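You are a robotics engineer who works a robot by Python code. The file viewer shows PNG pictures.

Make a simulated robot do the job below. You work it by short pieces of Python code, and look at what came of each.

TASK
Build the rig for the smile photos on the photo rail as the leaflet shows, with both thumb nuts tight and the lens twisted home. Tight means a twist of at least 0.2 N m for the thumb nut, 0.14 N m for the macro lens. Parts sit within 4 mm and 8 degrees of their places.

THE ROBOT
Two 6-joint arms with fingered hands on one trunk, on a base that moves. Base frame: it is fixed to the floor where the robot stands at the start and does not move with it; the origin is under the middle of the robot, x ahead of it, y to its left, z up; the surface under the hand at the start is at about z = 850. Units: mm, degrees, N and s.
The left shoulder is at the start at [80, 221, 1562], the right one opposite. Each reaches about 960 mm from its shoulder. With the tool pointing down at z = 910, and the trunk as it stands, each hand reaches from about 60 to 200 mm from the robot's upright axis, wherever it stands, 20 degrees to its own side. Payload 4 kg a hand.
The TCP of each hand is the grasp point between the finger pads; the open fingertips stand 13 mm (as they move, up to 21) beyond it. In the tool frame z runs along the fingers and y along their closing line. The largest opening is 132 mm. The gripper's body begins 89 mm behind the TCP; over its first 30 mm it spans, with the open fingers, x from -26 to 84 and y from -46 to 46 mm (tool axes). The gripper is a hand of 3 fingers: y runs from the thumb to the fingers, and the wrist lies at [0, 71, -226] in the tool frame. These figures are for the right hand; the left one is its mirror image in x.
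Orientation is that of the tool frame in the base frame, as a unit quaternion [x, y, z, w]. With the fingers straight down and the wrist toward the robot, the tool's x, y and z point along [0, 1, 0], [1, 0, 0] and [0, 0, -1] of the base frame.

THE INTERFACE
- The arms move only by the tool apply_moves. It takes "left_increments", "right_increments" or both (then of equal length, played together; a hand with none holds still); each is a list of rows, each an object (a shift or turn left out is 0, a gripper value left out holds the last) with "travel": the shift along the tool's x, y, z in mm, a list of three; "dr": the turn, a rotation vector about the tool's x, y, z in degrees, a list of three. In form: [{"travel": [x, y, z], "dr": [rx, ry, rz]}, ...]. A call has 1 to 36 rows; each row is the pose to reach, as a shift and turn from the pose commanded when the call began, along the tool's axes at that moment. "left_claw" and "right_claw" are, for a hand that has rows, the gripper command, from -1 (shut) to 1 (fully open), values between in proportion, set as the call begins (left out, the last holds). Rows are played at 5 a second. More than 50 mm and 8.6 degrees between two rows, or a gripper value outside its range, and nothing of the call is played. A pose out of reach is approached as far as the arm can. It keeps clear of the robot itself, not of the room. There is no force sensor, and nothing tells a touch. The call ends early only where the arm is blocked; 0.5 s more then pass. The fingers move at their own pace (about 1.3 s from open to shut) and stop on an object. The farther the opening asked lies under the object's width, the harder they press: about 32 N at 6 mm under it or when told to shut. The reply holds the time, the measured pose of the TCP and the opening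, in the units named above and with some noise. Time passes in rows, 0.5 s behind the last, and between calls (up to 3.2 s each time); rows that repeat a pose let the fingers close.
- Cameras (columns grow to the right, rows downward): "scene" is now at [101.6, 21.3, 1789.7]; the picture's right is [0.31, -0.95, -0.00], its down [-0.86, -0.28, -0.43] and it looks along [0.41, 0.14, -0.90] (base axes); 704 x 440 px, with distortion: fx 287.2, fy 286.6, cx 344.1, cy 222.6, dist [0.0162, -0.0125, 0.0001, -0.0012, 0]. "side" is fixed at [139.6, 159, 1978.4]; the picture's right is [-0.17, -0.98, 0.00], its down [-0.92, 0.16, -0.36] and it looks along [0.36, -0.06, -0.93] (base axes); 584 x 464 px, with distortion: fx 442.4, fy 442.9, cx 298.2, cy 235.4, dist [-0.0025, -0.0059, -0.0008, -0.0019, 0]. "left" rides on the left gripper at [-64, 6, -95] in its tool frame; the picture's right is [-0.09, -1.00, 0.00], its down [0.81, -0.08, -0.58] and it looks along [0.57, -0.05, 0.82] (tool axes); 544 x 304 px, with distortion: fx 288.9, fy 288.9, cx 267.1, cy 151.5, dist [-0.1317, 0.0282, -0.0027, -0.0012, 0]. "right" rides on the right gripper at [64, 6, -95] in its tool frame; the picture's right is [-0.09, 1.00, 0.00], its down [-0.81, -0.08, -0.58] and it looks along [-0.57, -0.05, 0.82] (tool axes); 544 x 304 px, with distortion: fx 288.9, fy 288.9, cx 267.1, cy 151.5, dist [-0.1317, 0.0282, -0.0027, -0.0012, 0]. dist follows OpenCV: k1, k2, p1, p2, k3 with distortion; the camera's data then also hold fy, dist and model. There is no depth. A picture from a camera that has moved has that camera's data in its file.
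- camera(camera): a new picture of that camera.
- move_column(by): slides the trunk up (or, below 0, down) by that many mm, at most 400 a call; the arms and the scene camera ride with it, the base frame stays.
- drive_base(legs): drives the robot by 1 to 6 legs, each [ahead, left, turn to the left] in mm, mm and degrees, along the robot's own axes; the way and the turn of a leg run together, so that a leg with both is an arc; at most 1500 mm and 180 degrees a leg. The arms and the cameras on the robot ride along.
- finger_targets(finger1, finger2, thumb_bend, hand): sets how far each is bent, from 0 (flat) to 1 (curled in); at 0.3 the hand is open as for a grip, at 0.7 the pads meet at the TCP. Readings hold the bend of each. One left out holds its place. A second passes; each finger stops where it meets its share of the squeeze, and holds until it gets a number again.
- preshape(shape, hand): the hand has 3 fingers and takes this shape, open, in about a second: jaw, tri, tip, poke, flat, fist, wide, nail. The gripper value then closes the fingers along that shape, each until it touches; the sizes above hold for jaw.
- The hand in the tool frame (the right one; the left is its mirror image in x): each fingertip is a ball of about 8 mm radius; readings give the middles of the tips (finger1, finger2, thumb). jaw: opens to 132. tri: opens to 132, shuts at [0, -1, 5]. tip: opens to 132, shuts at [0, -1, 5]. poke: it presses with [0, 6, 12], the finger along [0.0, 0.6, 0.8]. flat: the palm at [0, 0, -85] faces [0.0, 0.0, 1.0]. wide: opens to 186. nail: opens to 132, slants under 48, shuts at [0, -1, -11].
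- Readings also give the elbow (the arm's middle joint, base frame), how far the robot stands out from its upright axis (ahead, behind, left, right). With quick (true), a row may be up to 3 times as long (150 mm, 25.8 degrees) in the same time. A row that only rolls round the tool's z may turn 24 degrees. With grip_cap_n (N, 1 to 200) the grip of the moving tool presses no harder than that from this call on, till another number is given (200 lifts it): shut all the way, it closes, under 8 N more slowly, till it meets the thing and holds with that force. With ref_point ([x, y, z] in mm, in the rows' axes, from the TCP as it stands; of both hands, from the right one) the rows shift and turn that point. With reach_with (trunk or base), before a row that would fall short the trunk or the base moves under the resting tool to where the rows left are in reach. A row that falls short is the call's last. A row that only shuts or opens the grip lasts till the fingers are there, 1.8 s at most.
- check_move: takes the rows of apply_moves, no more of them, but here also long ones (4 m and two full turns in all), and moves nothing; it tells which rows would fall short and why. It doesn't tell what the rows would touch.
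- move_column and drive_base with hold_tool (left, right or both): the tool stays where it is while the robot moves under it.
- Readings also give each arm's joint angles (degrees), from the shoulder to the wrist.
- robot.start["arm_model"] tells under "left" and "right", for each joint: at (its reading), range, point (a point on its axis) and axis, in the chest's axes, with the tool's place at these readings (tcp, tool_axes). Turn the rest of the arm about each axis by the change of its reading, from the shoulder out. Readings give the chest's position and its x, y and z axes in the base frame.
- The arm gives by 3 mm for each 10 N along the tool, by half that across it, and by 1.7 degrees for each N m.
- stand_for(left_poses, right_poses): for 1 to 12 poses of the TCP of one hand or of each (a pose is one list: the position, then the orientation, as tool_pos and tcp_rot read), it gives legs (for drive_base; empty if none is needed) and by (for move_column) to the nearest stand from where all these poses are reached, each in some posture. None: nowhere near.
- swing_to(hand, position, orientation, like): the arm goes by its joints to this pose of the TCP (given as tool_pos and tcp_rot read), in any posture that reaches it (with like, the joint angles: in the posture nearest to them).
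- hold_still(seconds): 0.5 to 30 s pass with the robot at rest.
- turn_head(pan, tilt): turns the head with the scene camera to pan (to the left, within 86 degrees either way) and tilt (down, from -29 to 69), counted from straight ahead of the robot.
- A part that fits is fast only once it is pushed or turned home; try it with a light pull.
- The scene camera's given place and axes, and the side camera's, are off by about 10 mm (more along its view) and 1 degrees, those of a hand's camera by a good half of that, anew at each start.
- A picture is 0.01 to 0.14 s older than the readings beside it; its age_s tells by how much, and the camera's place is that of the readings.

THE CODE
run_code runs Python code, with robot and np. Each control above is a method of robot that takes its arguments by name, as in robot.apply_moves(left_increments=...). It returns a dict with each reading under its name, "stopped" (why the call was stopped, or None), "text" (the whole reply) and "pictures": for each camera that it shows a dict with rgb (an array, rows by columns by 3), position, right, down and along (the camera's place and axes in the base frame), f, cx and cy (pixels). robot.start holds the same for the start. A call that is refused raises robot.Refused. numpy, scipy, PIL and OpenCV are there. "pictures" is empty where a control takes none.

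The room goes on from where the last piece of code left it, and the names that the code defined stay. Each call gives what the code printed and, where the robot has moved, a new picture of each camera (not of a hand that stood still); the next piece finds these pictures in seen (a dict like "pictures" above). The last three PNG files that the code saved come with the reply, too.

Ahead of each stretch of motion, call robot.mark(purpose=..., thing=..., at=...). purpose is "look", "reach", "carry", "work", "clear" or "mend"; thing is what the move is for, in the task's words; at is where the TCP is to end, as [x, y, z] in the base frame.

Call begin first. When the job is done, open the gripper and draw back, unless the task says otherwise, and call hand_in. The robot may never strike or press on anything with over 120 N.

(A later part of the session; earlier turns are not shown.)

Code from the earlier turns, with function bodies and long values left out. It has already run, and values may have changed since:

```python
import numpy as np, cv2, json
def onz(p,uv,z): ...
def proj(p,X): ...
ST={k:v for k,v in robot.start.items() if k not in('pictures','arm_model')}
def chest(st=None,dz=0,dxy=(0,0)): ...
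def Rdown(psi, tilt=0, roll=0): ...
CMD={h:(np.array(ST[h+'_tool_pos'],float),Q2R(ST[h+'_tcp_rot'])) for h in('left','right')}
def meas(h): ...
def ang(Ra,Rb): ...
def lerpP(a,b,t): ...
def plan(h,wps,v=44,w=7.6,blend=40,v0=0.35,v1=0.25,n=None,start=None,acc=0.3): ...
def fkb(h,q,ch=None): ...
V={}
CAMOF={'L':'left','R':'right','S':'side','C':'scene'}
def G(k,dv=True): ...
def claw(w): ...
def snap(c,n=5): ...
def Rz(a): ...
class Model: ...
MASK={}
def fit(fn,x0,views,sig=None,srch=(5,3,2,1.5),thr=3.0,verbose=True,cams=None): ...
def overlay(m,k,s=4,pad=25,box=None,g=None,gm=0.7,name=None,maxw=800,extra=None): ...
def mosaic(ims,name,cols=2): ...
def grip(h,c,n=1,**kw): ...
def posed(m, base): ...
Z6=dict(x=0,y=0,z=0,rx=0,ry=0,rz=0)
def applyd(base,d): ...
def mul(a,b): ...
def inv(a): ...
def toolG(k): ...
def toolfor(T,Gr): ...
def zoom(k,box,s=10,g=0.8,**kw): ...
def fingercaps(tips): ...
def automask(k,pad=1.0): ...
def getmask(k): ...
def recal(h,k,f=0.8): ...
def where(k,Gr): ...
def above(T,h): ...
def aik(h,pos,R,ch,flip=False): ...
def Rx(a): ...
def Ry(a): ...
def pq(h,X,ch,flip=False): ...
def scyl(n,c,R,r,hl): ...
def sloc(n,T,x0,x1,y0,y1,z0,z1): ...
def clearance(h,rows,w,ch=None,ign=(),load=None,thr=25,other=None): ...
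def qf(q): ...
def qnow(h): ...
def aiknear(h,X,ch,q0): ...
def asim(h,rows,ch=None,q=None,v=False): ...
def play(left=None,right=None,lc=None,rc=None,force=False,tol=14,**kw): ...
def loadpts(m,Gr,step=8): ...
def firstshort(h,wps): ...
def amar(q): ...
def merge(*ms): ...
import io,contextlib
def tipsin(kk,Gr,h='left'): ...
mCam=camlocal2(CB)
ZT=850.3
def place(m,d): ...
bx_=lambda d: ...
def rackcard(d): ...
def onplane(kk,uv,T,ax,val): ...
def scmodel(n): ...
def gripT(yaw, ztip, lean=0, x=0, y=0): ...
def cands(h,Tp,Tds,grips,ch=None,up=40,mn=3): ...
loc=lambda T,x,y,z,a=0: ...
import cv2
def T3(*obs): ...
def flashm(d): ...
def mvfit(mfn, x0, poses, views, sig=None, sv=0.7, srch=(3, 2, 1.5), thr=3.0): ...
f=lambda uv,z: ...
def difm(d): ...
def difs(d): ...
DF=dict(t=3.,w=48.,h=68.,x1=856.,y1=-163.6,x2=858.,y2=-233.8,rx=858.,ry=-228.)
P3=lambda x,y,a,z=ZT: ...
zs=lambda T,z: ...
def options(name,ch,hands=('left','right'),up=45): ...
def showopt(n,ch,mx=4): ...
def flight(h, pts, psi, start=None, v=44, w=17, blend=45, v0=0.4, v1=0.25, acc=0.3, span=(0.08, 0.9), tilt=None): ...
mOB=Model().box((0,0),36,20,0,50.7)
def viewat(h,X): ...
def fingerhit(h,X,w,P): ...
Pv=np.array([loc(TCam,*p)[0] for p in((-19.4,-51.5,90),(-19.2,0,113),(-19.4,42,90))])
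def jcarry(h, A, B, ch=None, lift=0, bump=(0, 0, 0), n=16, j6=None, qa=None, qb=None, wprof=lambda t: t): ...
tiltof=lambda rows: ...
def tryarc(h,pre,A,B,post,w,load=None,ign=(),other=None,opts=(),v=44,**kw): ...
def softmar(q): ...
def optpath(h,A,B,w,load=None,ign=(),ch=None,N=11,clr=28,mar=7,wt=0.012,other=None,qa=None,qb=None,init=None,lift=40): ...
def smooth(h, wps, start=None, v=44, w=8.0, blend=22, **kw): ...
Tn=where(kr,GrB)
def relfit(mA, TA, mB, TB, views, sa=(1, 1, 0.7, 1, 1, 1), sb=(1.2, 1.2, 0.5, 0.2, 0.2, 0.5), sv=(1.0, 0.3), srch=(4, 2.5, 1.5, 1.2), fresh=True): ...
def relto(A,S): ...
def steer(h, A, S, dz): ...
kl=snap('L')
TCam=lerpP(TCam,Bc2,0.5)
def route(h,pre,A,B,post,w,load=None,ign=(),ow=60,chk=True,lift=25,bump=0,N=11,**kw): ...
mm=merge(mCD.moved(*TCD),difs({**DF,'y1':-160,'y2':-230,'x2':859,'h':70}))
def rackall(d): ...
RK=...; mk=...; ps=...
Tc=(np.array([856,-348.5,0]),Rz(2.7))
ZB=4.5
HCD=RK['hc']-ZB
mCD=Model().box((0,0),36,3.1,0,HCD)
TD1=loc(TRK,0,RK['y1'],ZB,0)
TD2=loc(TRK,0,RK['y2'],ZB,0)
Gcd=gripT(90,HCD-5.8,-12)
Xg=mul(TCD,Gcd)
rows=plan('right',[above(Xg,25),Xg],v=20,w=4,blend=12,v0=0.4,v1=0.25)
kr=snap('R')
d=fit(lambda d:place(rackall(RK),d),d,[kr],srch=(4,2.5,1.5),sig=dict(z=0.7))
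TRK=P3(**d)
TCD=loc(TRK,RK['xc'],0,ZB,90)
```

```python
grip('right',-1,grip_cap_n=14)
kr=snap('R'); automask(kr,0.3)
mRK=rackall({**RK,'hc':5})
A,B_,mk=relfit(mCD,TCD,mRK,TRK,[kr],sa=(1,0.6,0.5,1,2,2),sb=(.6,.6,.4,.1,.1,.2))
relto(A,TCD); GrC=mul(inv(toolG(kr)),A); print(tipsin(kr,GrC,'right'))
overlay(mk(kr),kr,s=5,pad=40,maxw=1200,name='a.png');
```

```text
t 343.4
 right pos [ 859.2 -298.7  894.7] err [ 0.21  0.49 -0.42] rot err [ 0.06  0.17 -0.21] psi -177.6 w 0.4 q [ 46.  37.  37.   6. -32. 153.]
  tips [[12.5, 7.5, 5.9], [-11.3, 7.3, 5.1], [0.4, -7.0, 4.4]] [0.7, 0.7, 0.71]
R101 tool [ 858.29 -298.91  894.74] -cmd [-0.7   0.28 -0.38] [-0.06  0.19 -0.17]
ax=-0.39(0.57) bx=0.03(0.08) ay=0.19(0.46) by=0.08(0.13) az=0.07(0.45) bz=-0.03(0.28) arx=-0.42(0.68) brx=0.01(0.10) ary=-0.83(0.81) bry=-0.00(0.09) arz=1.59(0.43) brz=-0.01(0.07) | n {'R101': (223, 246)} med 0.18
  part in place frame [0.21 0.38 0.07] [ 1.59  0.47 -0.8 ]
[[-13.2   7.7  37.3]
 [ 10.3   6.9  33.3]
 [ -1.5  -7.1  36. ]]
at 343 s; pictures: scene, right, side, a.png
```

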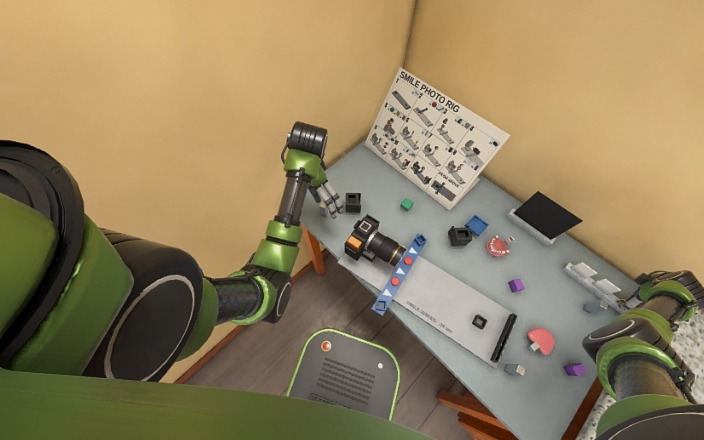

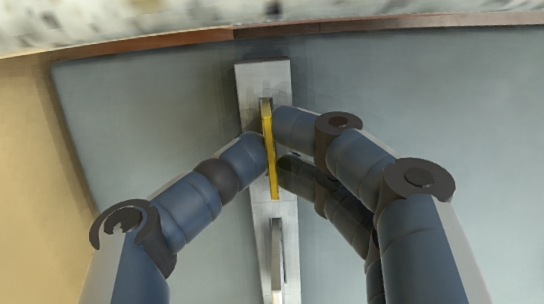

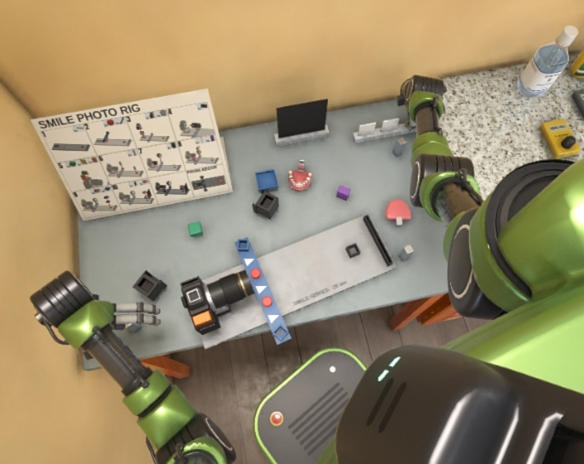

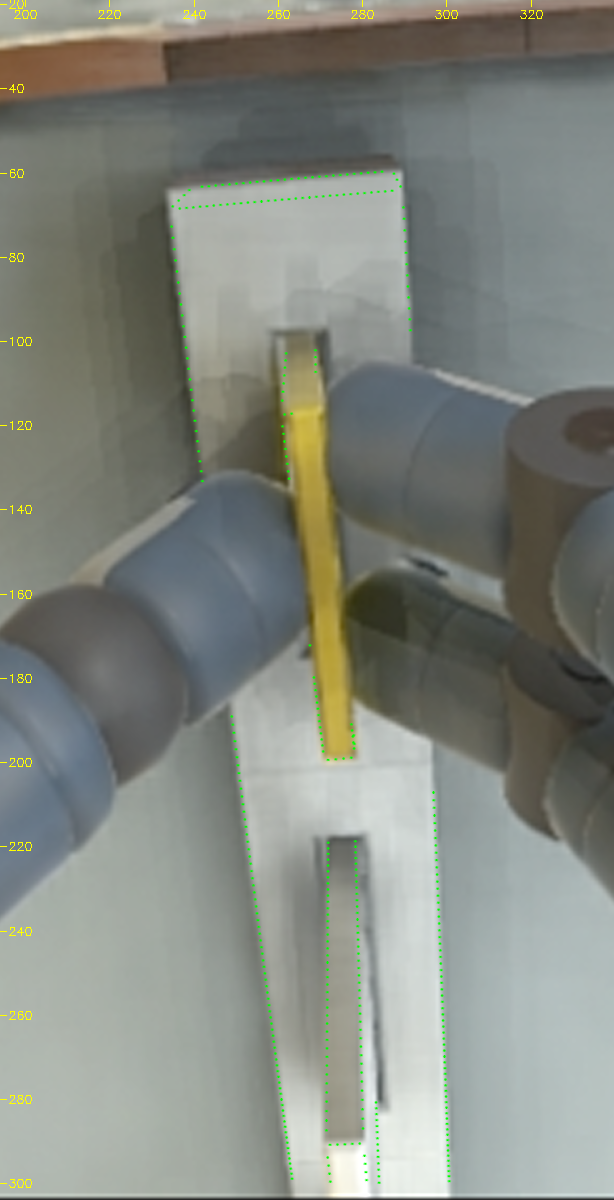

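```python
TSc=loc(TCam,-19.4,42,63.5,180)
B=toolfor(above(TSc,23.5+16),GrC); print(B[0],pq('right',B,chest()))
A0=above(CMD['right'],22); A1=above(CMD['right'],40)
rows=route('right',[A0],A1,above(B,20),[B],2,loadpts(mCD,GrC),('card',),clr=32,bump=30,lift=40)
print(tiltof(rows),[r[0].round().astype(int).tolist() for r in rows[:6]])
```

```text
[ 445.59  360.57 1060.94] [-44, 22, 89, -40, -97, -132] m17
  right 50 rows, min margin 14 at 41, max dq 8, end [ -44.   22.   89.  -40.  -97. -132.]
  tilt 65 [[859, -299, 908], [849, -298, 950], [836, -274, 973], [820, -225, 990], [797, -176, 996], [772, -128, 1000], [748, -81, 1006], [722, -34, 1011], [696, 14, 1017], [668, 61, 1024], [639, 108, 1030], [608, 155, 1037], [575, 201, 1045], [542, 246, 1053], [507, 290, 1063], [472, 331, 1072], [446, 361, 1072]]
  right clear: rack -4 (load@0), shoulder 12 (load@49), ARM 15 (wrist/fore@49), cam 15 (load@49), table 17 (load@0), hump 22 (load@49), shoe 23 (tip@49), eye 25 (load@49), dif2 27 (tip@0), nose 27 (load@3), slab 27 (load@3)
   (None, '')
[11, 12, 15, 20, 24, 28, 32, 36, 39, 43, 46, 49, 52, 55, 57, 59, 61, 62, 64, 65, 65, 65, 65, 65, 64, 63, 61, 59, 57, 55, 52, 49, 46, 43, 40, 36, 33, 29, 25, 21, 17, 14, 10, 6, 3, 3, 7, 9, 11, 11] [[859, -299, 908], [859, -299, 932], [854, -299, 942], [849, -298, 950], [844, -293, 958], [840, -287, 966]]
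at 343 s; pictures: scene, side
```

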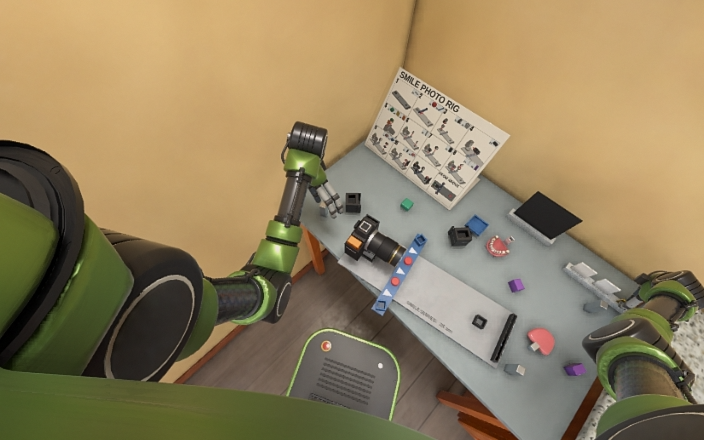

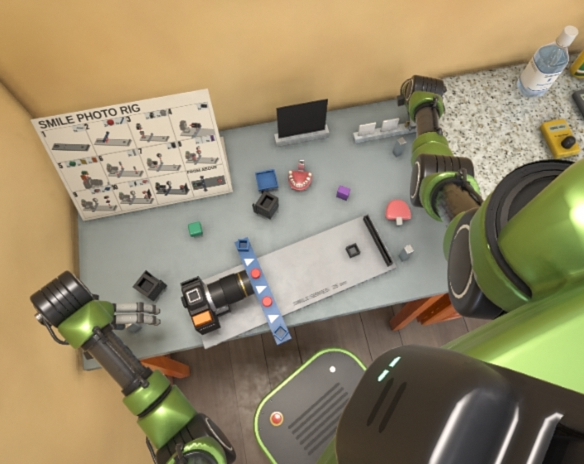

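```python
qa=aik('right',*A1,chest()); B1=above(B,20); qb=aik('right',*B1,chest(),True); print(qa.round(),qb.round())
Xc=toolfor(above(TSc,12),GrC); Xt=mul(loc(TCam,-19.2,0,104,90),gripT(180,21))
out=[]
for x in(330,355,380):
  for y in(485,510):
    for z in(990,1020,1045):
      for psi in(235,250,265,280):
        for pit in(20,30,40,50):
            X=(np.array([x,y,z],float),Rdown(psi)@Rx(-pit)); m_=amar(aik('left',*X,chest()))
            if m_<4: continue
            with contextlib.redirect_stdout(io.StringIO()):
                c=min(min(v[0] for v in clearance('left',[X],40,thr=99,other=([Xo],30)).values()) for Xo in(B,Xc))
            if c<40: continue
            uv=proj(viewat('left',X),Pv); fh=fingerhit('left',X,40,Pv)
            out.append((min(fh[1:]),(x,y,z),psi,pit,round(m_),round(c),fh,uv.round().tolist()))
for o in sorted(out,key=lambda a:-a[0])[:14]: print(o)
```

```text
[ 46.  34.  49.   5. -41. 155.] [-44.  23.  91. 140. 100.  46.]
(5, (330, 510, 1045), 235, 40, 5, 40, [-9, 5, 15], [[180.0, 182.0], [189.0, 244.0], [233.0, 267.0]])
(5, (380, 510, 990), 280, 40, 13, 44, [34, 19, 5], [[39.0, -43.0], [24.0, 57.0], [81.0, 109.0]])
(3, (380, 510, 1020), 280, 40, 9, 45, [35, 18, 3], [[92.0, -43.0], [74.0, 47.0], [120.0, 97.0]])
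(3, (380, 510, 1045), 280, 40, 5, 45, [36, 17, 3], [[129.0, -42.0], [111.0, 40.0], [149.0, 88.0]])
(0, (330, 510, 1020), 235, 40, 8, 45, [-10, 0, 11], [[156.0, 195.0], [166.0, 261.0], [213.0, 285.0]])
(-1, (330, 485, 990), 235, 50, 9, 51, [-11, -1, 9], [[155.0, 201.0], [155.0, 277.0], [206.0, 310.0]])
(-1, (355, 510, 990), 280, 30, 15, 50, [27, 12, -1], [[-6.0, 10.0], [-11.0, 112.0], [52.0, 154.0]])
(-1, (380, 485, 990), 280, 40, 12, 48, [33, 15, -1], [[55.0, -32.0], [38.0, 75.0], [97.0, 128.0]])
(-2, (355, 510, 990), 280, 40, 12, 44, [27, 12, -2], [[48.0, 3.0], [35.0, 93.0], [87.0, 136.0]])
(-2, (355, 510, 1020), 280, 30, 10, 43, [27, 11, -2], [[49.0, 3.0], [39.0, 94.0], [89.0, 135.0]])
(-3, (380, 485, 1020), 280, 40, 8, 46, [33, 14, -3], [[111.0, -33.0], [91.0, 63.0], [137.0, 113.0]])
(-4, (355, 510, 1020), 280, 40, 8, 44, [27, 11, -4], [[96.0, -2.0], [81.0, 80.0], [123.0, 123.0]])
(-4, (355, 510, 1045), 250, 40, 6, 45, [-3, -4, -1], [[150.0, 109.0], [151.0, 175.0], [193.0, 205.0]])
(-6, (330, 510, 990), 235, 40, 8, 53, [-7, -6, 6], [[125.0, 212.0], [133.0, 284.0], [186.0, 308.0]])
at 343 s; pictures: none, as the robot has not moved
```

```python
def route(h,pre,A,B,post,w,load=None,ign=(),ow=60,chk=True,lift=25,bump=0,N=11,flip=None,oX=None,w_=8.0,v=44,**kw):
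    oh='left' if h=='right' else 'right'; ch=kw.get('ch') or chest(); qa=aiknear(h,A,ch,qnow(h)); fa=qa[4]>0; flip=fa if flip is None else flip; qb=aik(h,*B,ch,flip); oX=oX or CMD[oh]
    if flip==fa and qa[5]*qb[5]>0 and qa[3]*qb[3]>-400 and not bump:
        init=[aik(h,*above(lerpP(A,B,t),lift*np.sin(np.pi*t)),ch,flip) for t in np.linspace(0,1,N+2)[1:-1]]
    else:
        sh=ch[0]+ch[1]@[0,221 if h=='left' else -221,0]; o=(A[0]+B[0])/2-sh; o[2]=0; o/=np.linalg.norm(o); init=[]; q=qa
        for t,X in zip(np.linspace(0,1,N+2)[1:-1],jcarry(h,A,B,ch,lift=lift,bump=o*bump,n=N+1,j6=(None if flip!=fa else 105 if flip else -105),qa=qa,qb=qb)[:-1]):
            init.append(aiknear(h,X,ch,qa+(qb-qa)*t))
    wp=optpath(h,A,B,w,load,ign,other=(oX,ow),init=init,N=N,qa=qa,qb=qb,**kw); rows=smooth(h,list(pre)+[A]+wp+list(post),w=w_,v=v)
    asim(h,rows); print('  tilt',max(tiltof(rows)),[r[0].round().astype(int).tolist() for r in rows[::3]]); clearance(h,rows,w,load=load,ign=ign,other=([oX],ow),thr=30)
    if chk: print('  ',firstshort(h,rows[:36]))
    return rows
XL3=(np.array([385,510,1020.]),Rdown(282)@Rx(-40))
rows=route('right',[A0],A1,B1,[B],2,loadpts(mCD,GrC),('card',),clr=32,lift=40,flip=True,oX=XL3,ow=40)
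asim('right',rows,v=True); print(tiltof(rows))
```

```text
right 25 rows, min margin 4 at 10, max dq 37, end [-44.  22.  89. 140.  97.  48.]
  tilt 56 [[859, -299, 908], [831, -277, 944], [783, -178, 984], [717, -71, 1024], [647, 36, 1051], [578, 147, 1069], [510, 257, 1078], [460, 338, 1078], [446, 361, 1061]]
  right clear: rack -4 (load@0), shoulder 12 (load@24), dif2 15 (load@3), cam 15 (load@24), table 17 (load@0), hump 22 (load@24), shoe 23 (tip@24), postB 24 (tip@3), eye 25 (load@24), slab 28 (tip@0), nose 28 (tip@0), ARM 71 (wrist/fore@24)
   (None, '')
[ 859. -299.  908.] [ 46.  36.  40.   6. -35. 154.]
[ 858. -298.  932.] [ 46.  33.  49.   5. -40. 154.]
[ 847. -291.  937.] [ 46.  25.  61.   8. -38. 152.]
[ 831. -277.  944.] [ 46.  17.  72.  12. -33. 148.]
[ 813. -255.  959.] [ 45.   9.  82.  17. -28. 144.]
[ 797. -218.  973.] [ 42.   2.  89.  24. -22. 140.]
[ 783. -178.  984.] [ 39.  -3.  94.  31. -15. 133.]
[ 761. -143.  997.] [ 34.  -9.  98.  41.  -7. 125.]
[ 737. -108. 1010.] [ 29. -14. 102.  10.   1. 158.]
[ 717.  -71. 1024.] [ 22. -18. 105.  47.   8. 122.]
[ 696.  -35. 1035.] [ 14. -20. 107.  56.  16. 114.]
[ 672.    1. 1044.] [  5. -22. 109.  65.  23. 107.]
[ 647.   36. 1051.] [ -4. -24. 111.  72.  31. 101.]
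[ 624.   73. 1058.] [-13. -24. 113.  80.  39.  95.]
[ 601.  110. 1064.] [-22. -22. 115.  88.  47.  88.]
[ 578.  147. 1069.] [-30. -19. 116.  96.  54.  82.]
[ 555.  184. 1073.] [-36. -15. 117. 103.  62.  76.]
[ 532.  221. 1075.] [-40.  -9. 116. 111.  70.  69.]
[ 510.  257. 1078.] [-42.  -3. 114. 118.  77.  63.]
[ 490.  288. 1080.] [-44.   3. 111. 125.  84.  58.]
[ 474.  315. 1078.] [-44.  10. 106. 130.  90.  54.]
[ 460.  338. 1078.] [-44.  16. 100. 135.  95.  50.]
[ 451.  352. 1080.] [-44.  20.  95. 138.  98.  47.]
[ 446.  361. 1072.] [-44.  22.  90. 140.  99.  47.]
[ 446.  361. 1061.] [-44.  22.  89. 140.  97.  48.]
  right 25 rows, min margin 4 at 10, max dq 37, end [-44.  22.  89. 140.  97.  48.]
[11, 12, 14, 20, 27, 33, 39, 44, 49, 53, 55, 56, 56, 55, 52, 48, 43, 36, 28, 21, 14, 10, 10, 11, 11]
at 343 s; pictures: scene, side
```

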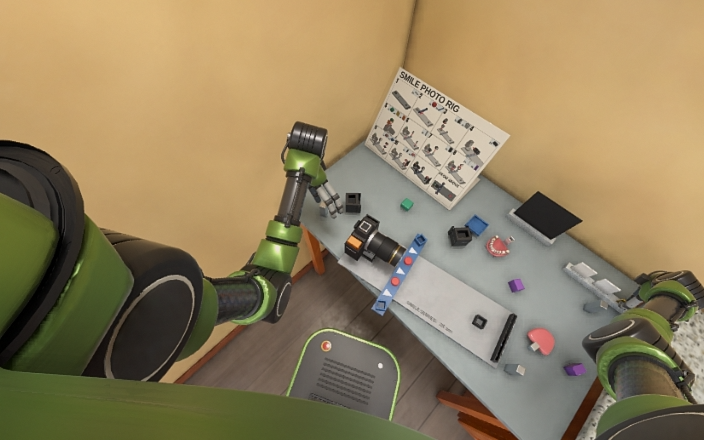

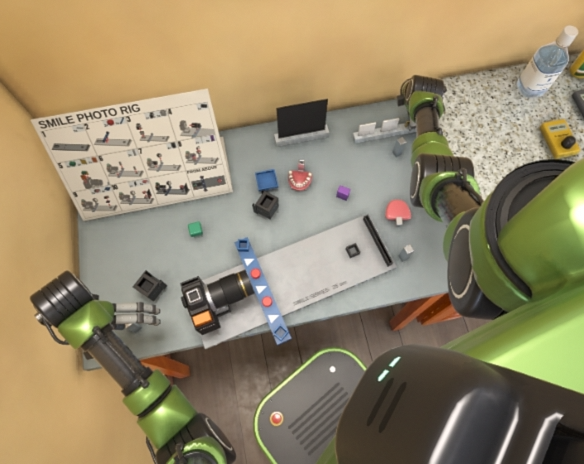

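```python
A1=above(CMD['right'],55)
rows=route('right',[A0],A1,B1,[B],2,loadpts(mCD,GrC),('card',),clr=35,lift=40,flip=True,oX=XL3,ow=40,mar=10)
rows=[above(CMD['right'],5)]+rows
rowsL=plan('left',[XL3],v=12,w=3); asim('left',rowsL); clearance('left',rowsL,60,thr=45)
print([r[0].round().astype(int).tolist() for r in rows[:6]])
assert firstshort('right',rows)[0] is None
robot.mark(purpose='carry',thing='yellow card',at=Xc[0].round().tolist())
play(left=rowsL,right=rows,lc=claw(38))
kr=snap('R'); kl=snap('L'); automask(kr,0.3); automask(kl,0.3)
Tn=where(kr,GrC)
mosaic([overlay(mCam.moved(*TCam),kr,s=4,box=(170,0,390,230),maxw=900,extra=mCD.moved(*Tn)),overlay(mCam.moved(*TCam),kl,s=5,box=(30,10,200,160),maxw=850,extra=mCD.moved(*Tn))],'a.png')
```

```text
right 25 rows, min margin 8 at 11, max dq 14, end [-44.  22.  89. 140.  97.  48.]
  tilt 43 [[859, -299, 908], [825, -305, 971], [788, -199, 974], [737, -86, 954], [668, 18, 960], [600, 121, 986], [538, 224, 1025], [476, 324, 1070], [446, 361, 1061]]
  right clear: rack -4 (load@0), shoulder 12 (load@24), cam 15 (load@24), table 16 (load@0), hump 22 (load@24), shoe 23 (tip@24), eye 25 (load@24), nose 26 (load@2), slab 26 (load@2), dif2 27 (tip@0), ARM 71 (wrist/fore@24)
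   (None, '')
  left 9 rows, min margin 9 at 8, max dq 2, end [  12.   15.   92.   -0. -106. -120.]
  left clear: 
[[859, -299, 900], [859, -299, 908], [859, -299, 931], [847, -306, 956], [825, -305, 971], [812, -279, 981]]
STOPPED None []
 left pos [ 385.   509.1 1019.1] err [ 0.  -0.9 -0.9] rot err [0.13 0.13 0.05] psi -77.9 w 38.8 q [  11.   14.   93.   -0. -107. -120.]
 right pos [725.2 -66.2 955. ] err [ 279.61 -426.77 -105.94] rot err [  9.3  -41.79   2.71] psi -165.4 w 0.4 q [ 25. -13.  96.  54.  -0. 117.]
Traceback (most recent call last):
  File "code230", line 9, in <module>
    play(left=rowsL,right=rows,lc=claw(38))
    ~~~~^^^^^^^^^^^^^^^^^^^^^^^^^^^^^^^^^^^
  File "code134", line 27, in play
    raise RuntimeError('ended early')
RuntimeError: ended early
at 347 s; pictures: scene, right, left, side
```

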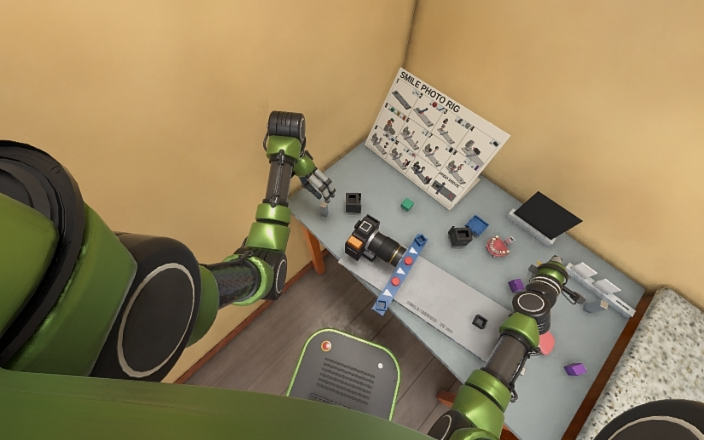

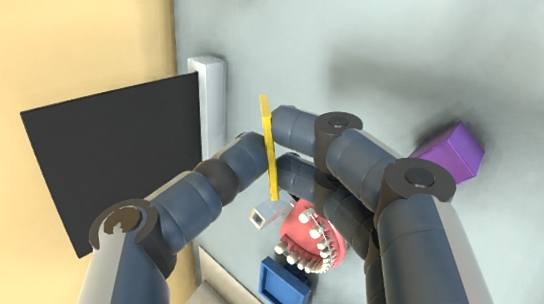

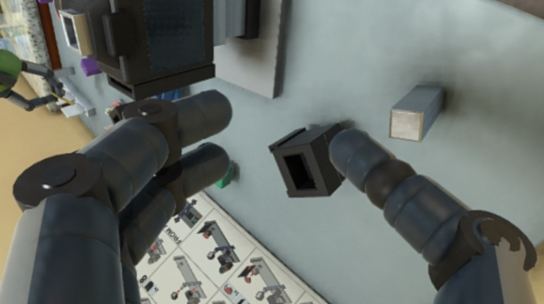

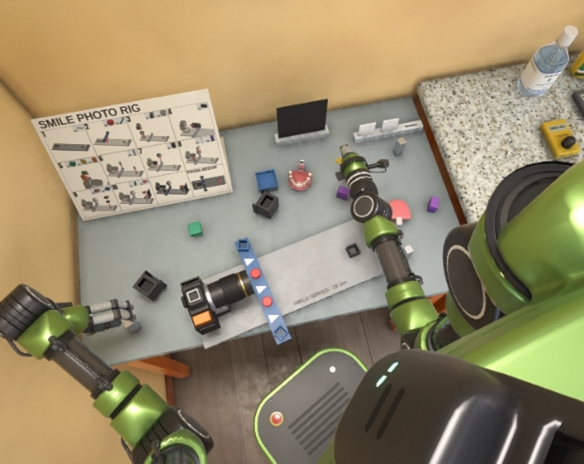

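```python
print(ST['text'][:1500])
kr=snap('R'); kl=snap('L')
for i in range(8,14): print(i,rows[i][0].round(1),aiknear('right',rows[i],chest(),np.array([25,-13,96,54,0,117.])).round(),round(ang(rows[i][1],meas('right')[1]),1))
```

```text
time_s: 346.8
left_tool_pos: [385.0, 509.1, 1019.1]
left_tcp_rot: [0.935, 0.099, 0.035, 0.339]
left_gripper_width: 38.8
left_shape: jaw
left_bend: [0.59, 0.59, 0.58]
left_fingertips: [[-12.2, 26.9, 4.9], [12.9, 26.5, 5.0], [-0.3, -27.9, 4.1]]
left_joint angles: [11.4, 14.4, 0.0, 92.7, -0.2, -107.0, -119.5]
left_elbow: [109.9, 373.4, 1177.5]
right_tool_pos: [725.2, -66.2, 955.0]
right_tcp_rot: [0.713, -0.598, 0.293, -0.219]
right_gripper_width: 0.4
right_shape: jaw
right_bend: [0.7, 0.7, 0.71]
right_fingertips: [[12.5, 7.5, 5.9], [-11.3, 7.3, 5.1], [0.0, -7.3, 3.2]]
right_joint angles: [25.2, -13.3, 0.0, 95.9, 53.6, -0.5, 117.3]
right_elbow: [186.9, -98.9, 1153.7]
right hand out of reach, approached as far as the arm can: row 12 (row 12: the arm can't take that pose from this posture; short by 20.0 mm and 1.0 degrees)
left joints allow a turn about the tool's z of: [60.0, -10.0]
right joints allow a turn about the tool's z of: [0.0, 0.0]
trunk travel left (down, up): [-781.0, 59.0]
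robot x, y, heading: [54.3, 56.2, 29.9]
stands out: [587.0, 290.0, 360.0, 477.0]
chest position: [59.5, 57.2, 1528.2]
chest axes: [[0.8659, 0.5001, -0.0019], [-0.5001, 0.8659, 0.0], [0.0016, 0.001, 1.0]]
head pan, tilt: [18.3, 64.1]
R102 tool [725.08 -65.37 955.19] -cmd [-0.12  0.83  0.19] [-0.11 -0.01 -0.15]
L47 tool [ 384.63  509.56 1019.31] -cmd [-0.37  0.46  0.21] [-0.04  0.07 -0.01]
8 [ 769.4 -162.7  965.5] [ 40.  -4.  93.  44. -19. 123.] 7.4
9 [ 751.9 -125.1  958.7] [ 35.  -8.  94.  53. -12. 116.] 3.8
10 [736.6 -86.2 954.1] [ 28. -11.  94.  66.  -4. 104.] 1.0
11 [718.1 -48.6 952. ] [ 21. -14.  95.  66.   4. 106.] 0.8
12 [693.5 -14.7 954.3] [ 13. -16.  98.  79.  12.  95.] 1.5
13 [667.6  17.9 960.2] [  5. -18. 101.  88.  20.  87.] 1.6
at 347 s; pictures: none, as the robot has not moved
```

```python
qa=qnow('right'); ch=chest(); Xf=fkb('right',qf(qa),ch); print(Xf[0]-CMD['right'][0],ang(Xf[1],CMD['right'][1]))
q1=qa+[-4,0,3,0,7,0]; X1=fkb('right',qf(q1),ch); X1=(X1[0]+CMD['right'][0]-Xf[0],CMD['right'][1]@Xf[1].T@X1[1]); print(X1[0],ang(X1[1],CMD['right'][1]))
qb=aik('right',*B1,ch,True)
init=[q1+(qb-q1)*t for t in np.linspace(0,1,11)[1:-1]]
wp=optpath('right',X1,B1,2,loadpts(mCD,GrC),('card',),other=(CMD['left'],40),init=init,N=9,qa=q1,qb=qb,clr=40,mar=10)
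r1=[lerpP(CMD['right'],X1,0.45),X1]
rows=r1+smooth('right',wp+[B],start=X1,v0=0.8)
asim('right',rows,v=True,q=qa); clearance('right',rows,2,load=loadpts(mCD,GrC),ign=('card',),other=([CMD['left']],40),thr=35); print(firstshort('right',rows))
```

```text
[-1.57 -2.    0.88] 0.19622522890217822
[739.71 -51.36 999.12] 7.351459693203568
[732. -60. 975.] [ 23. -13.  97.  52.   3. 119.]
[740. -51. 999.] [ 21. -13.  99.  53.   7. 118.]
[723. -21. 993.] [ 14. -14.  98.  65.  13. 106.]
[700.  15. 987.] [  5. -15.  99.  80.  22.  93.]
[676.  52. 989.] [ -3. -15. 101.  92.  31.  81.]
[653.  88. 993.] [-12. -14. 103. 102.  40.  72.]
[ 630.  124. 1001.] [-19. -11. 105. 110.  49.  64.]
[ 606.  160. 1010.] [-24.  -8. 106. 117.  58.  58.]
[ 582.  195. 1021.] [-29.  -4. 106. 122.  67.  53.]
[ 558.  229. 1033.] [-33.   1. 105. 126.  75.  50.]
[ 533.  262. 1046.] [-36.   6. 104. 129.  82.  47.]
[ 509.  295. 1061.] [-39.  12. 101. 133.  89.  46.]
[ 482.  327. 1075.] [-41.  17.  97. 136.  94.  45.]
[ 459.  349. 1079.] [-43.  21.  94. 139.  98.  46.]
[ 446.  361. 1072.] [-44.  22.  91. 140.  99.  47.]
[ 446.  361. 1061.] [-44.  22.  89. 141.  98.  48.]
  right 16 rows, min margin 10 at 0, max dq 14, end [-44.  22.  89. 141.  98.  48.]
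  right clear: shoulder 12 (load@15), cam 15 (load@15), hump 22 (load@15), shoe 23 (tip@15), eye 25 (load@15), ring 31 (load@15), lens 33 (load@15), ARM 70 (wrist/fore@15)
(None, '')
at 347 s; pictures: scene, side
```

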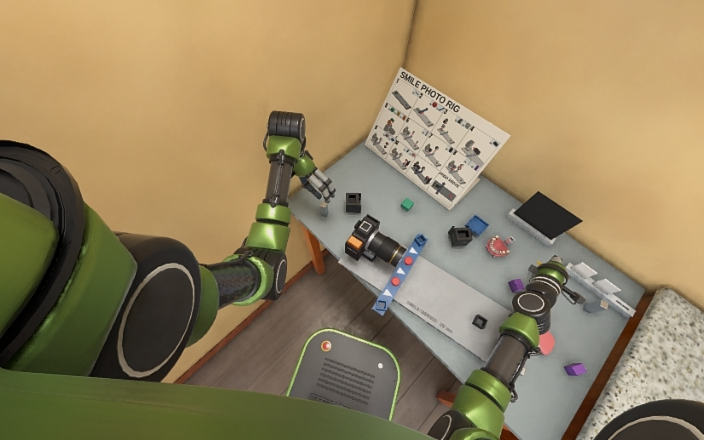

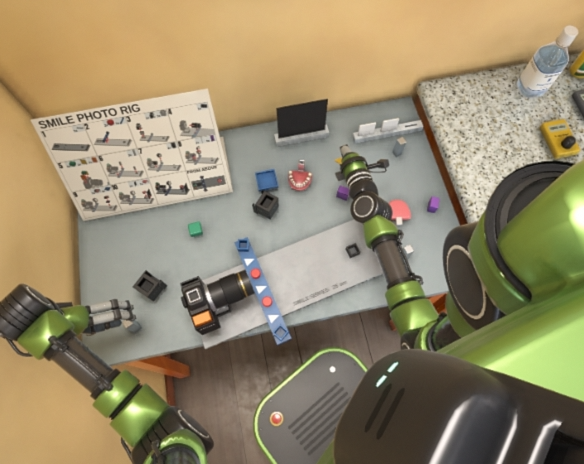

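```python
robot.mark(purpose='carry',thing='yellow card',at=Xc[0].round().tolist())
play(right=rows,tol=25)
kr=snap('R'); kl=snap('L'); automask(kr,0.3); automask(kl,0.3)
Tn=where(kr,GrC)
mosaic([overlay(mCam.moved(*TCam),kr,s=4,box=(170,0,390,230),maxw=900,extra=mCD.moved(*Tn)),overlay(mCam.moved(*TCam),kl,s=5,box=(30,10,200,160),maxw=850,extra=mCD.moved(*Tn))],'a.png')
```

```text
t 350.6
 right pos [ 449.9  363.8 1058.9] err [ 4.31  3.23 -2.04] rot err [-0.08 -0.24 -0.44] psi -168.9 w 0.4 q [-44.  22.  89. 140.  98.  48.]
R103 tool [ 449.45  364.37 1058.59] -cmd [ 3.86  3.79 -2.36] [-0.19 -0.2  -0.39]
L48 tool [ 384.31  510.31 1019.33] -cmd [-0.69  1.21  0.23] [-0.08  0.03 -0.02]
  part [ 449.18  364.12 1018.2 ] [102.98   0.21   0.13]
at 351 s; pictures: scene, right, side, a.png
```

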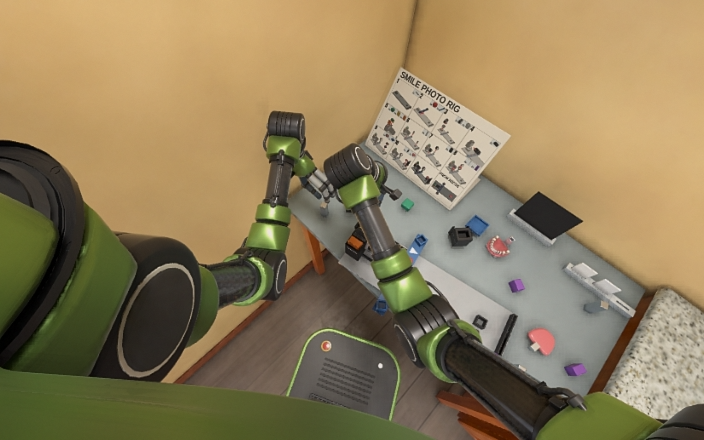

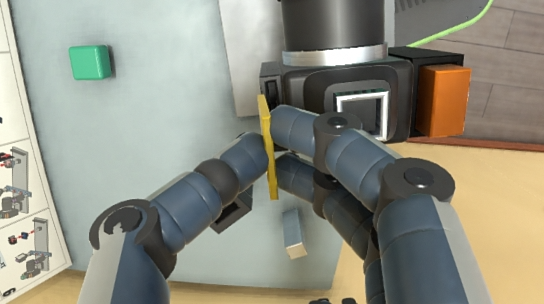

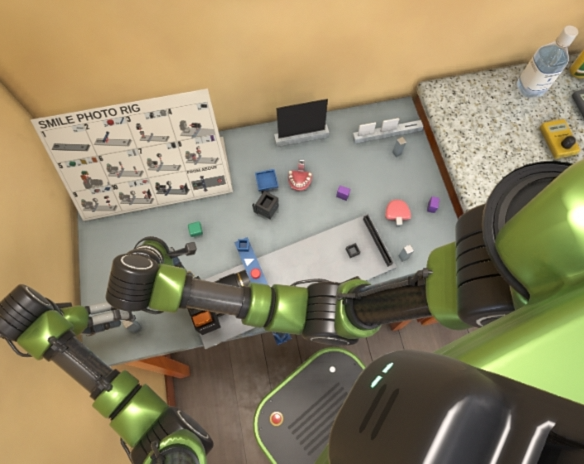

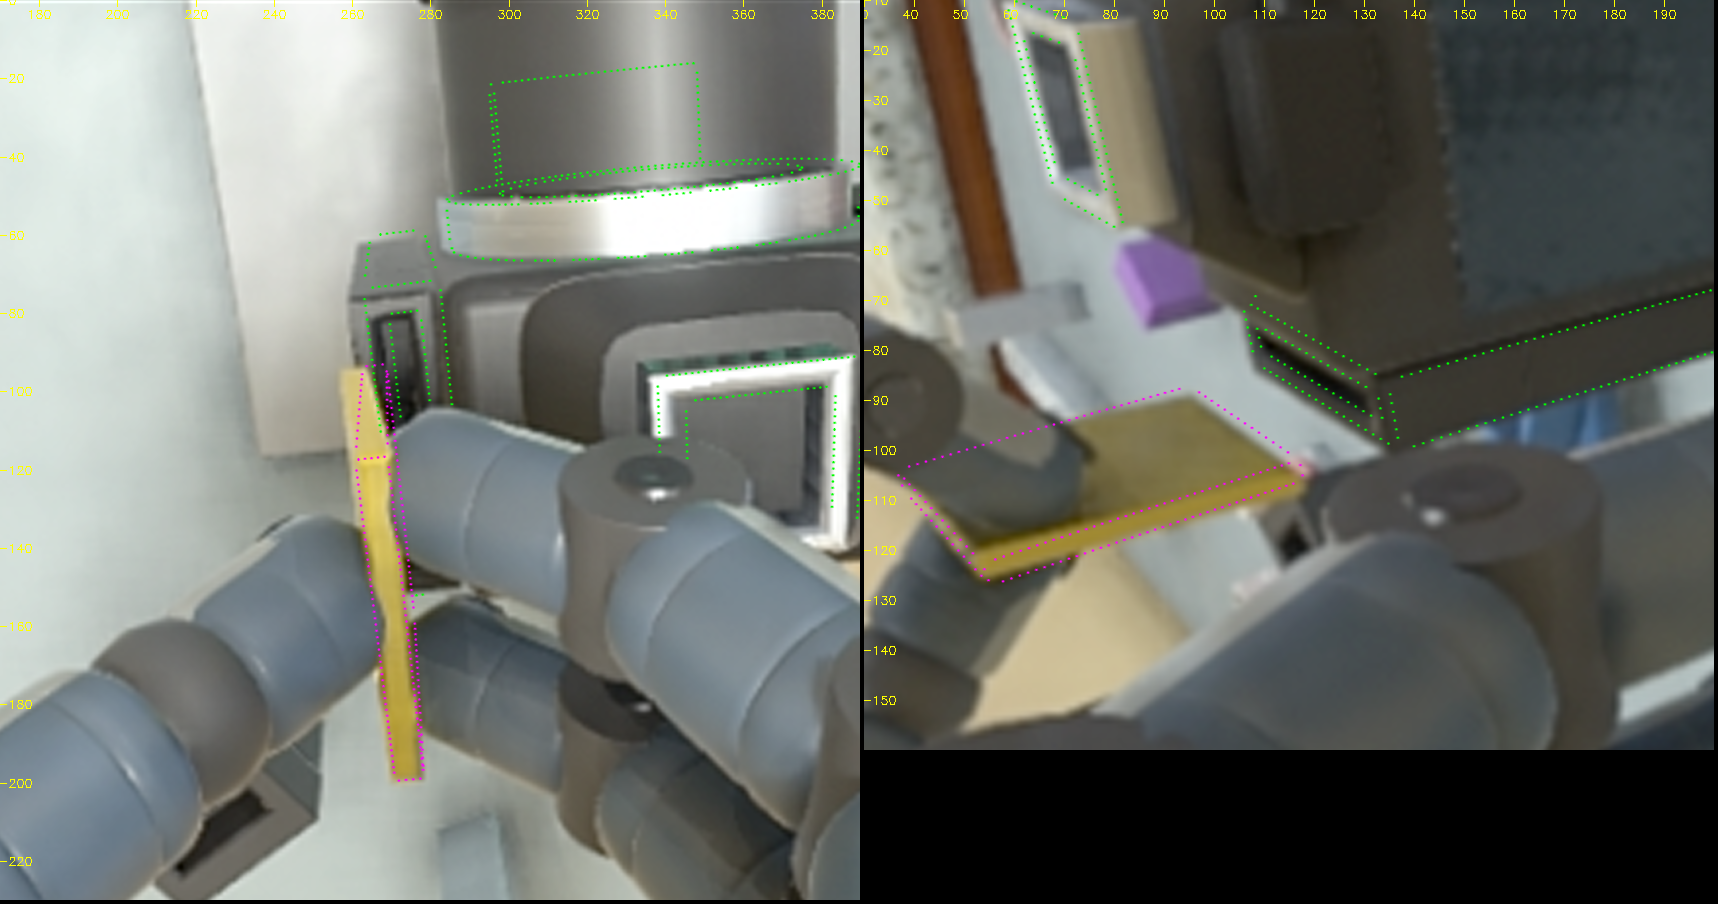

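```python
def handocc(k):
    # the fingers of the hand of view k as occluders, base frame
    h=CAMOF[k[0]]; T=toolG(k); m=Model()
    for a,b,ra,rb in fingercaps(V[k]['st'][h+'_fingertips']):
        e=(b-a)/np.linalg.norm(b-a); m.ocyl.append((T[0]+T[1]@(a-e*ra*0.9),T[0]+T[1]@(b+e*3),(ra+rb)/2))
    return m
def crossmask(k,ko):
    g=G(k); msk=MASK[k].copy()
    for a,b,r_ in handocc(ko).ocyl:
        for t in np.linspace(0.15,1,10):
            c=a+(b-a)*t; z=(c-g['position'])@g['along']
            if z>20:
                uv=proj(g,c[None])[0]
                if abs(uv).max()<2000: cv2.circle(msk,tuple(uv.round().astype(int).tolist()),int(r_*289/z),0,-1)
    MASK[k]=msk
mCam2=merge(mCam,mOB.moved((-19.4,-51.5,52),np.eye(3))); mCam2.ocyl.append((np.array([11.5,0,53.6]),np.array([106,0,53.6]),31.5))
automask(kr,-1.5); automask(kl,0.3); crossmask(kl,kr)
with contextlib.redirect_stdout(io.StringIO()): dd=fit(posed(mCam2,TCam),Z6,[kr],sig=dict(x=2,y=2,z=1.5,rx=.3,ry=.3,rz=.5),srch=(7,5,3,1.5))
B0=applyd(TCam,dd); print(dd)
A0_=mul(Tn,(np.array([0,0,36.]),Rx(0))); 
res=[]
for tl in(-3,0,3):
    A0_=mul(mul(Tn,(np.array([0,0,36.]),Rx(tl))),(np.array([0,0,-36.]),np.eye(3)))
    A,Bc,mk=relfit(mCD,A0_,mCam2,B0,[kr,kl],sa=(1.2,1.2,1,2,2,1.5),sb=(1.2,1.2,0.8,0.3,0.3,0.5),sv=(1.5,0.4),fresh=False); S_=loc(Bc,-19.4,42,63.5,180); relto(A,S_); res.append((A,Bc,mk))
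mosaic([overlay(r_[2](k),k,s=5,box=b,maxw=580) for k,b in((kr,(230,50,350,210)),(kl,(30,10,160,140))) for r_ in res],'a.png',3)
```

```text
{'x': np.float64(1.3346504375040051), 'y': np.float64(-0.08418245235488553), 'z': np.float64(-0.3595333590709055), 'rx': np.float64(0.04106357744768792), 'ry': np.float64(-0.10160308996733007), 'rz': np.float64(-0.14925583261037867)}
ax=1.34(0.16) bx=0.72(0.21) ay=0.24(0.35) by=-0.05(0.18) az=0.04(0.41) bz=0.88(0.19) arx=-0.29(0.61) brx=-0.01(0.12) ary=-1.33(0.28) bry=-0.17(0.13) arz=-0.40(0.28) brz=-0.08(0.08) | n {'R103': (503, 530), 'L48': (231, 234)} med 0.29
  part in place frame [ 3.31 -6.2  36.52] [-0.57  0.78 -4.11]
ax=2.18(0.21) bx=0.46(0.22) ay=0.63(0.32) by=-0.02(0.18) az=0.17(0.38) bz=0.42(0.20) arx=0.57(0.66) brx=0.00(0.12) ary=-2.79(0.35) bry=-0.16(0.13) arz=-0.63(0.27) brz=-0.05(0.08) | n {'R103': (491, 520), 'L48': (231, 233)} med 0.30
  part in place frame [ 3.42 -5.48 37.07] [-0.84  0.27 -2.73]
ax=2.10(0.23) bx=0.20(0.23) ay=2.19(0.50) by=0.01(0.18) az=0.72(0.41) bz=0.01(0.21) arx=2.35(0.69) brx=0.01(0.12) ary=-3.28(0.34) bry=-0.13(0.14) arz=-0.34(0.32) brz=-0.02(0.08) | n {'R103': (489, 518), 'L48': (228, 233)} med 0.34
  part in place frame [ 4.88 -4.09 38.09] [-0.52 -1.33 -0.63]
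at 351 s; pictures: a.png
```

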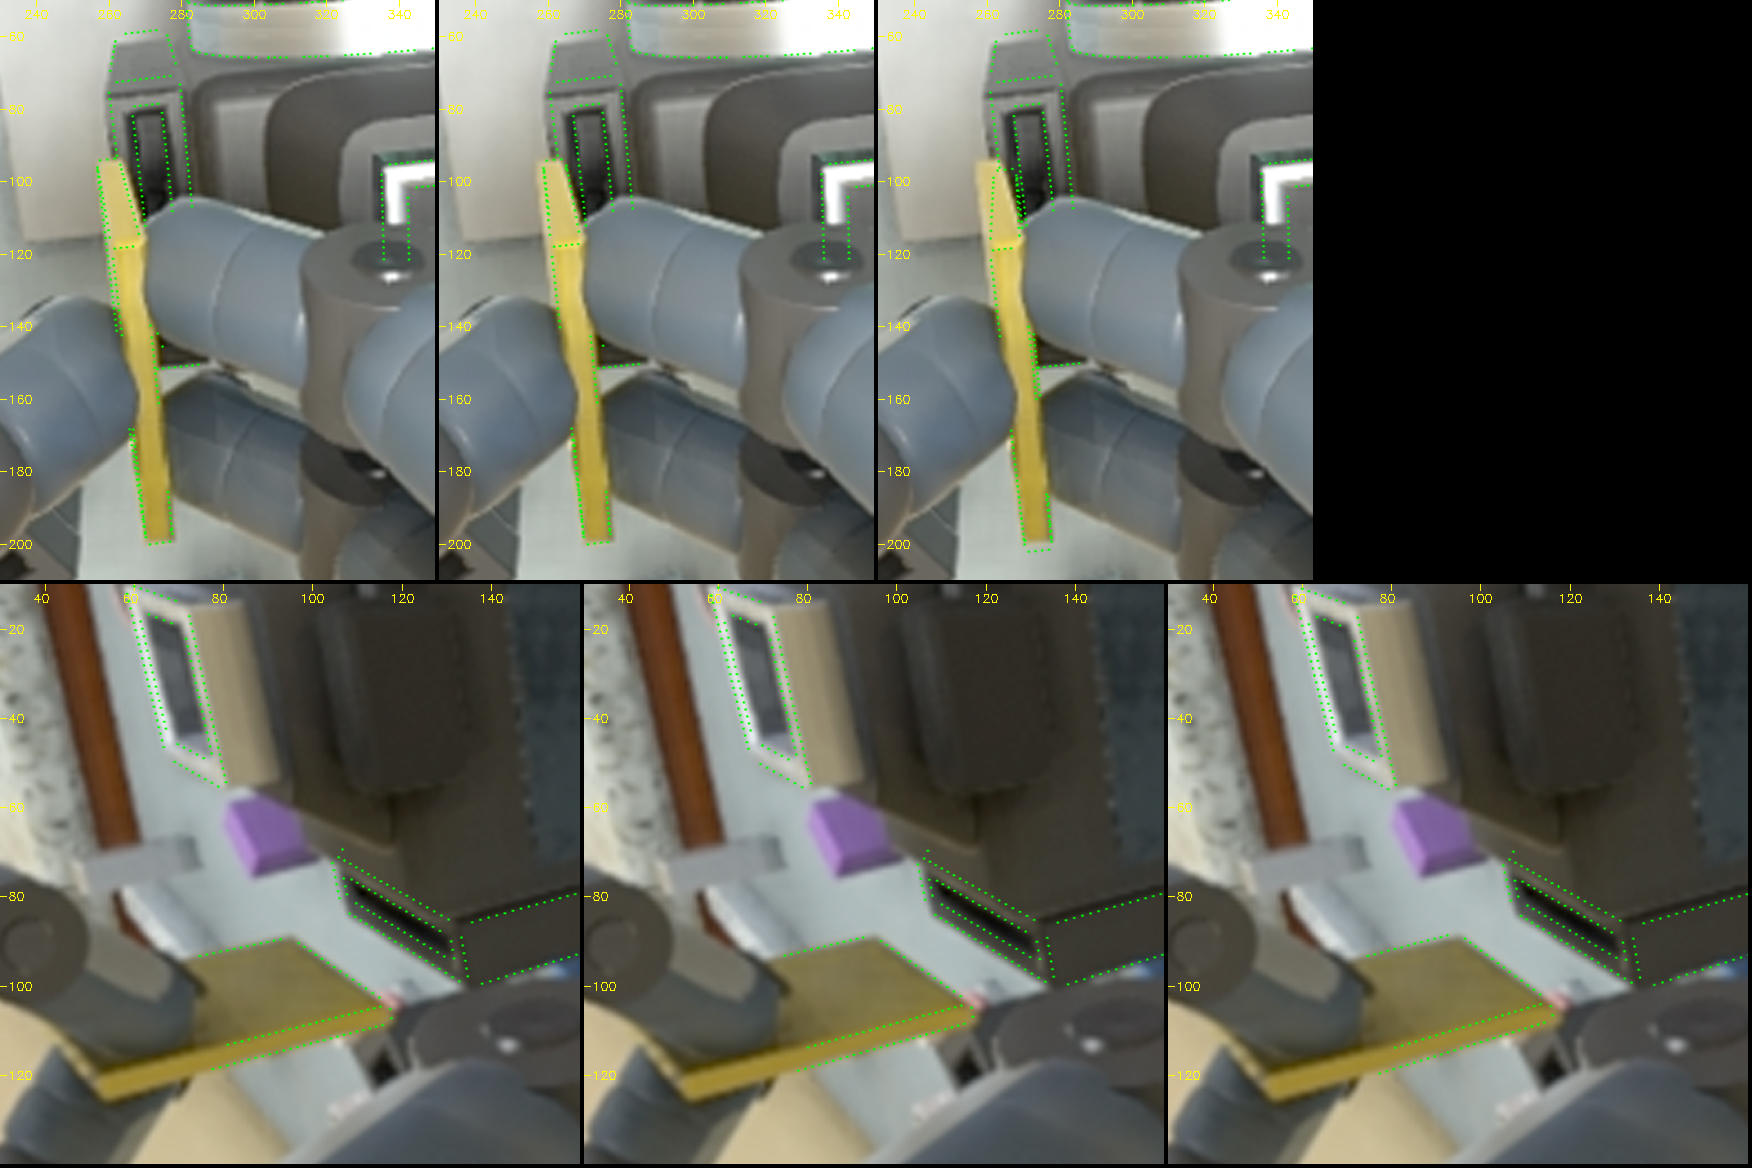

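```python
A,Bc,mk=res[0]
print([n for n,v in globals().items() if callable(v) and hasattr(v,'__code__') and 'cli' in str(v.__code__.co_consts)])
im=zoom(kr,(250,52,300,122),13,g=0.7); im2=zoom(kl,(95,62,150,112),16,g=0.5)
mosaic([im,im2],'a.png')
for uv in[(259.5,76.5),(279.5,74.5),(265,81.3),(275.5,80.2),(278,106)]: print(uv,onplane(kr,uv,Bc,2,87))
```

```text
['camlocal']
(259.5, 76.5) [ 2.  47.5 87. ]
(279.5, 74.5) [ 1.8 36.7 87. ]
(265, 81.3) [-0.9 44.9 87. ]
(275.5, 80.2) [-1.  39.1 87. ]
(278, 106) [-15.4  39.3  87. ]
at 351 s; pictures: a.png
```

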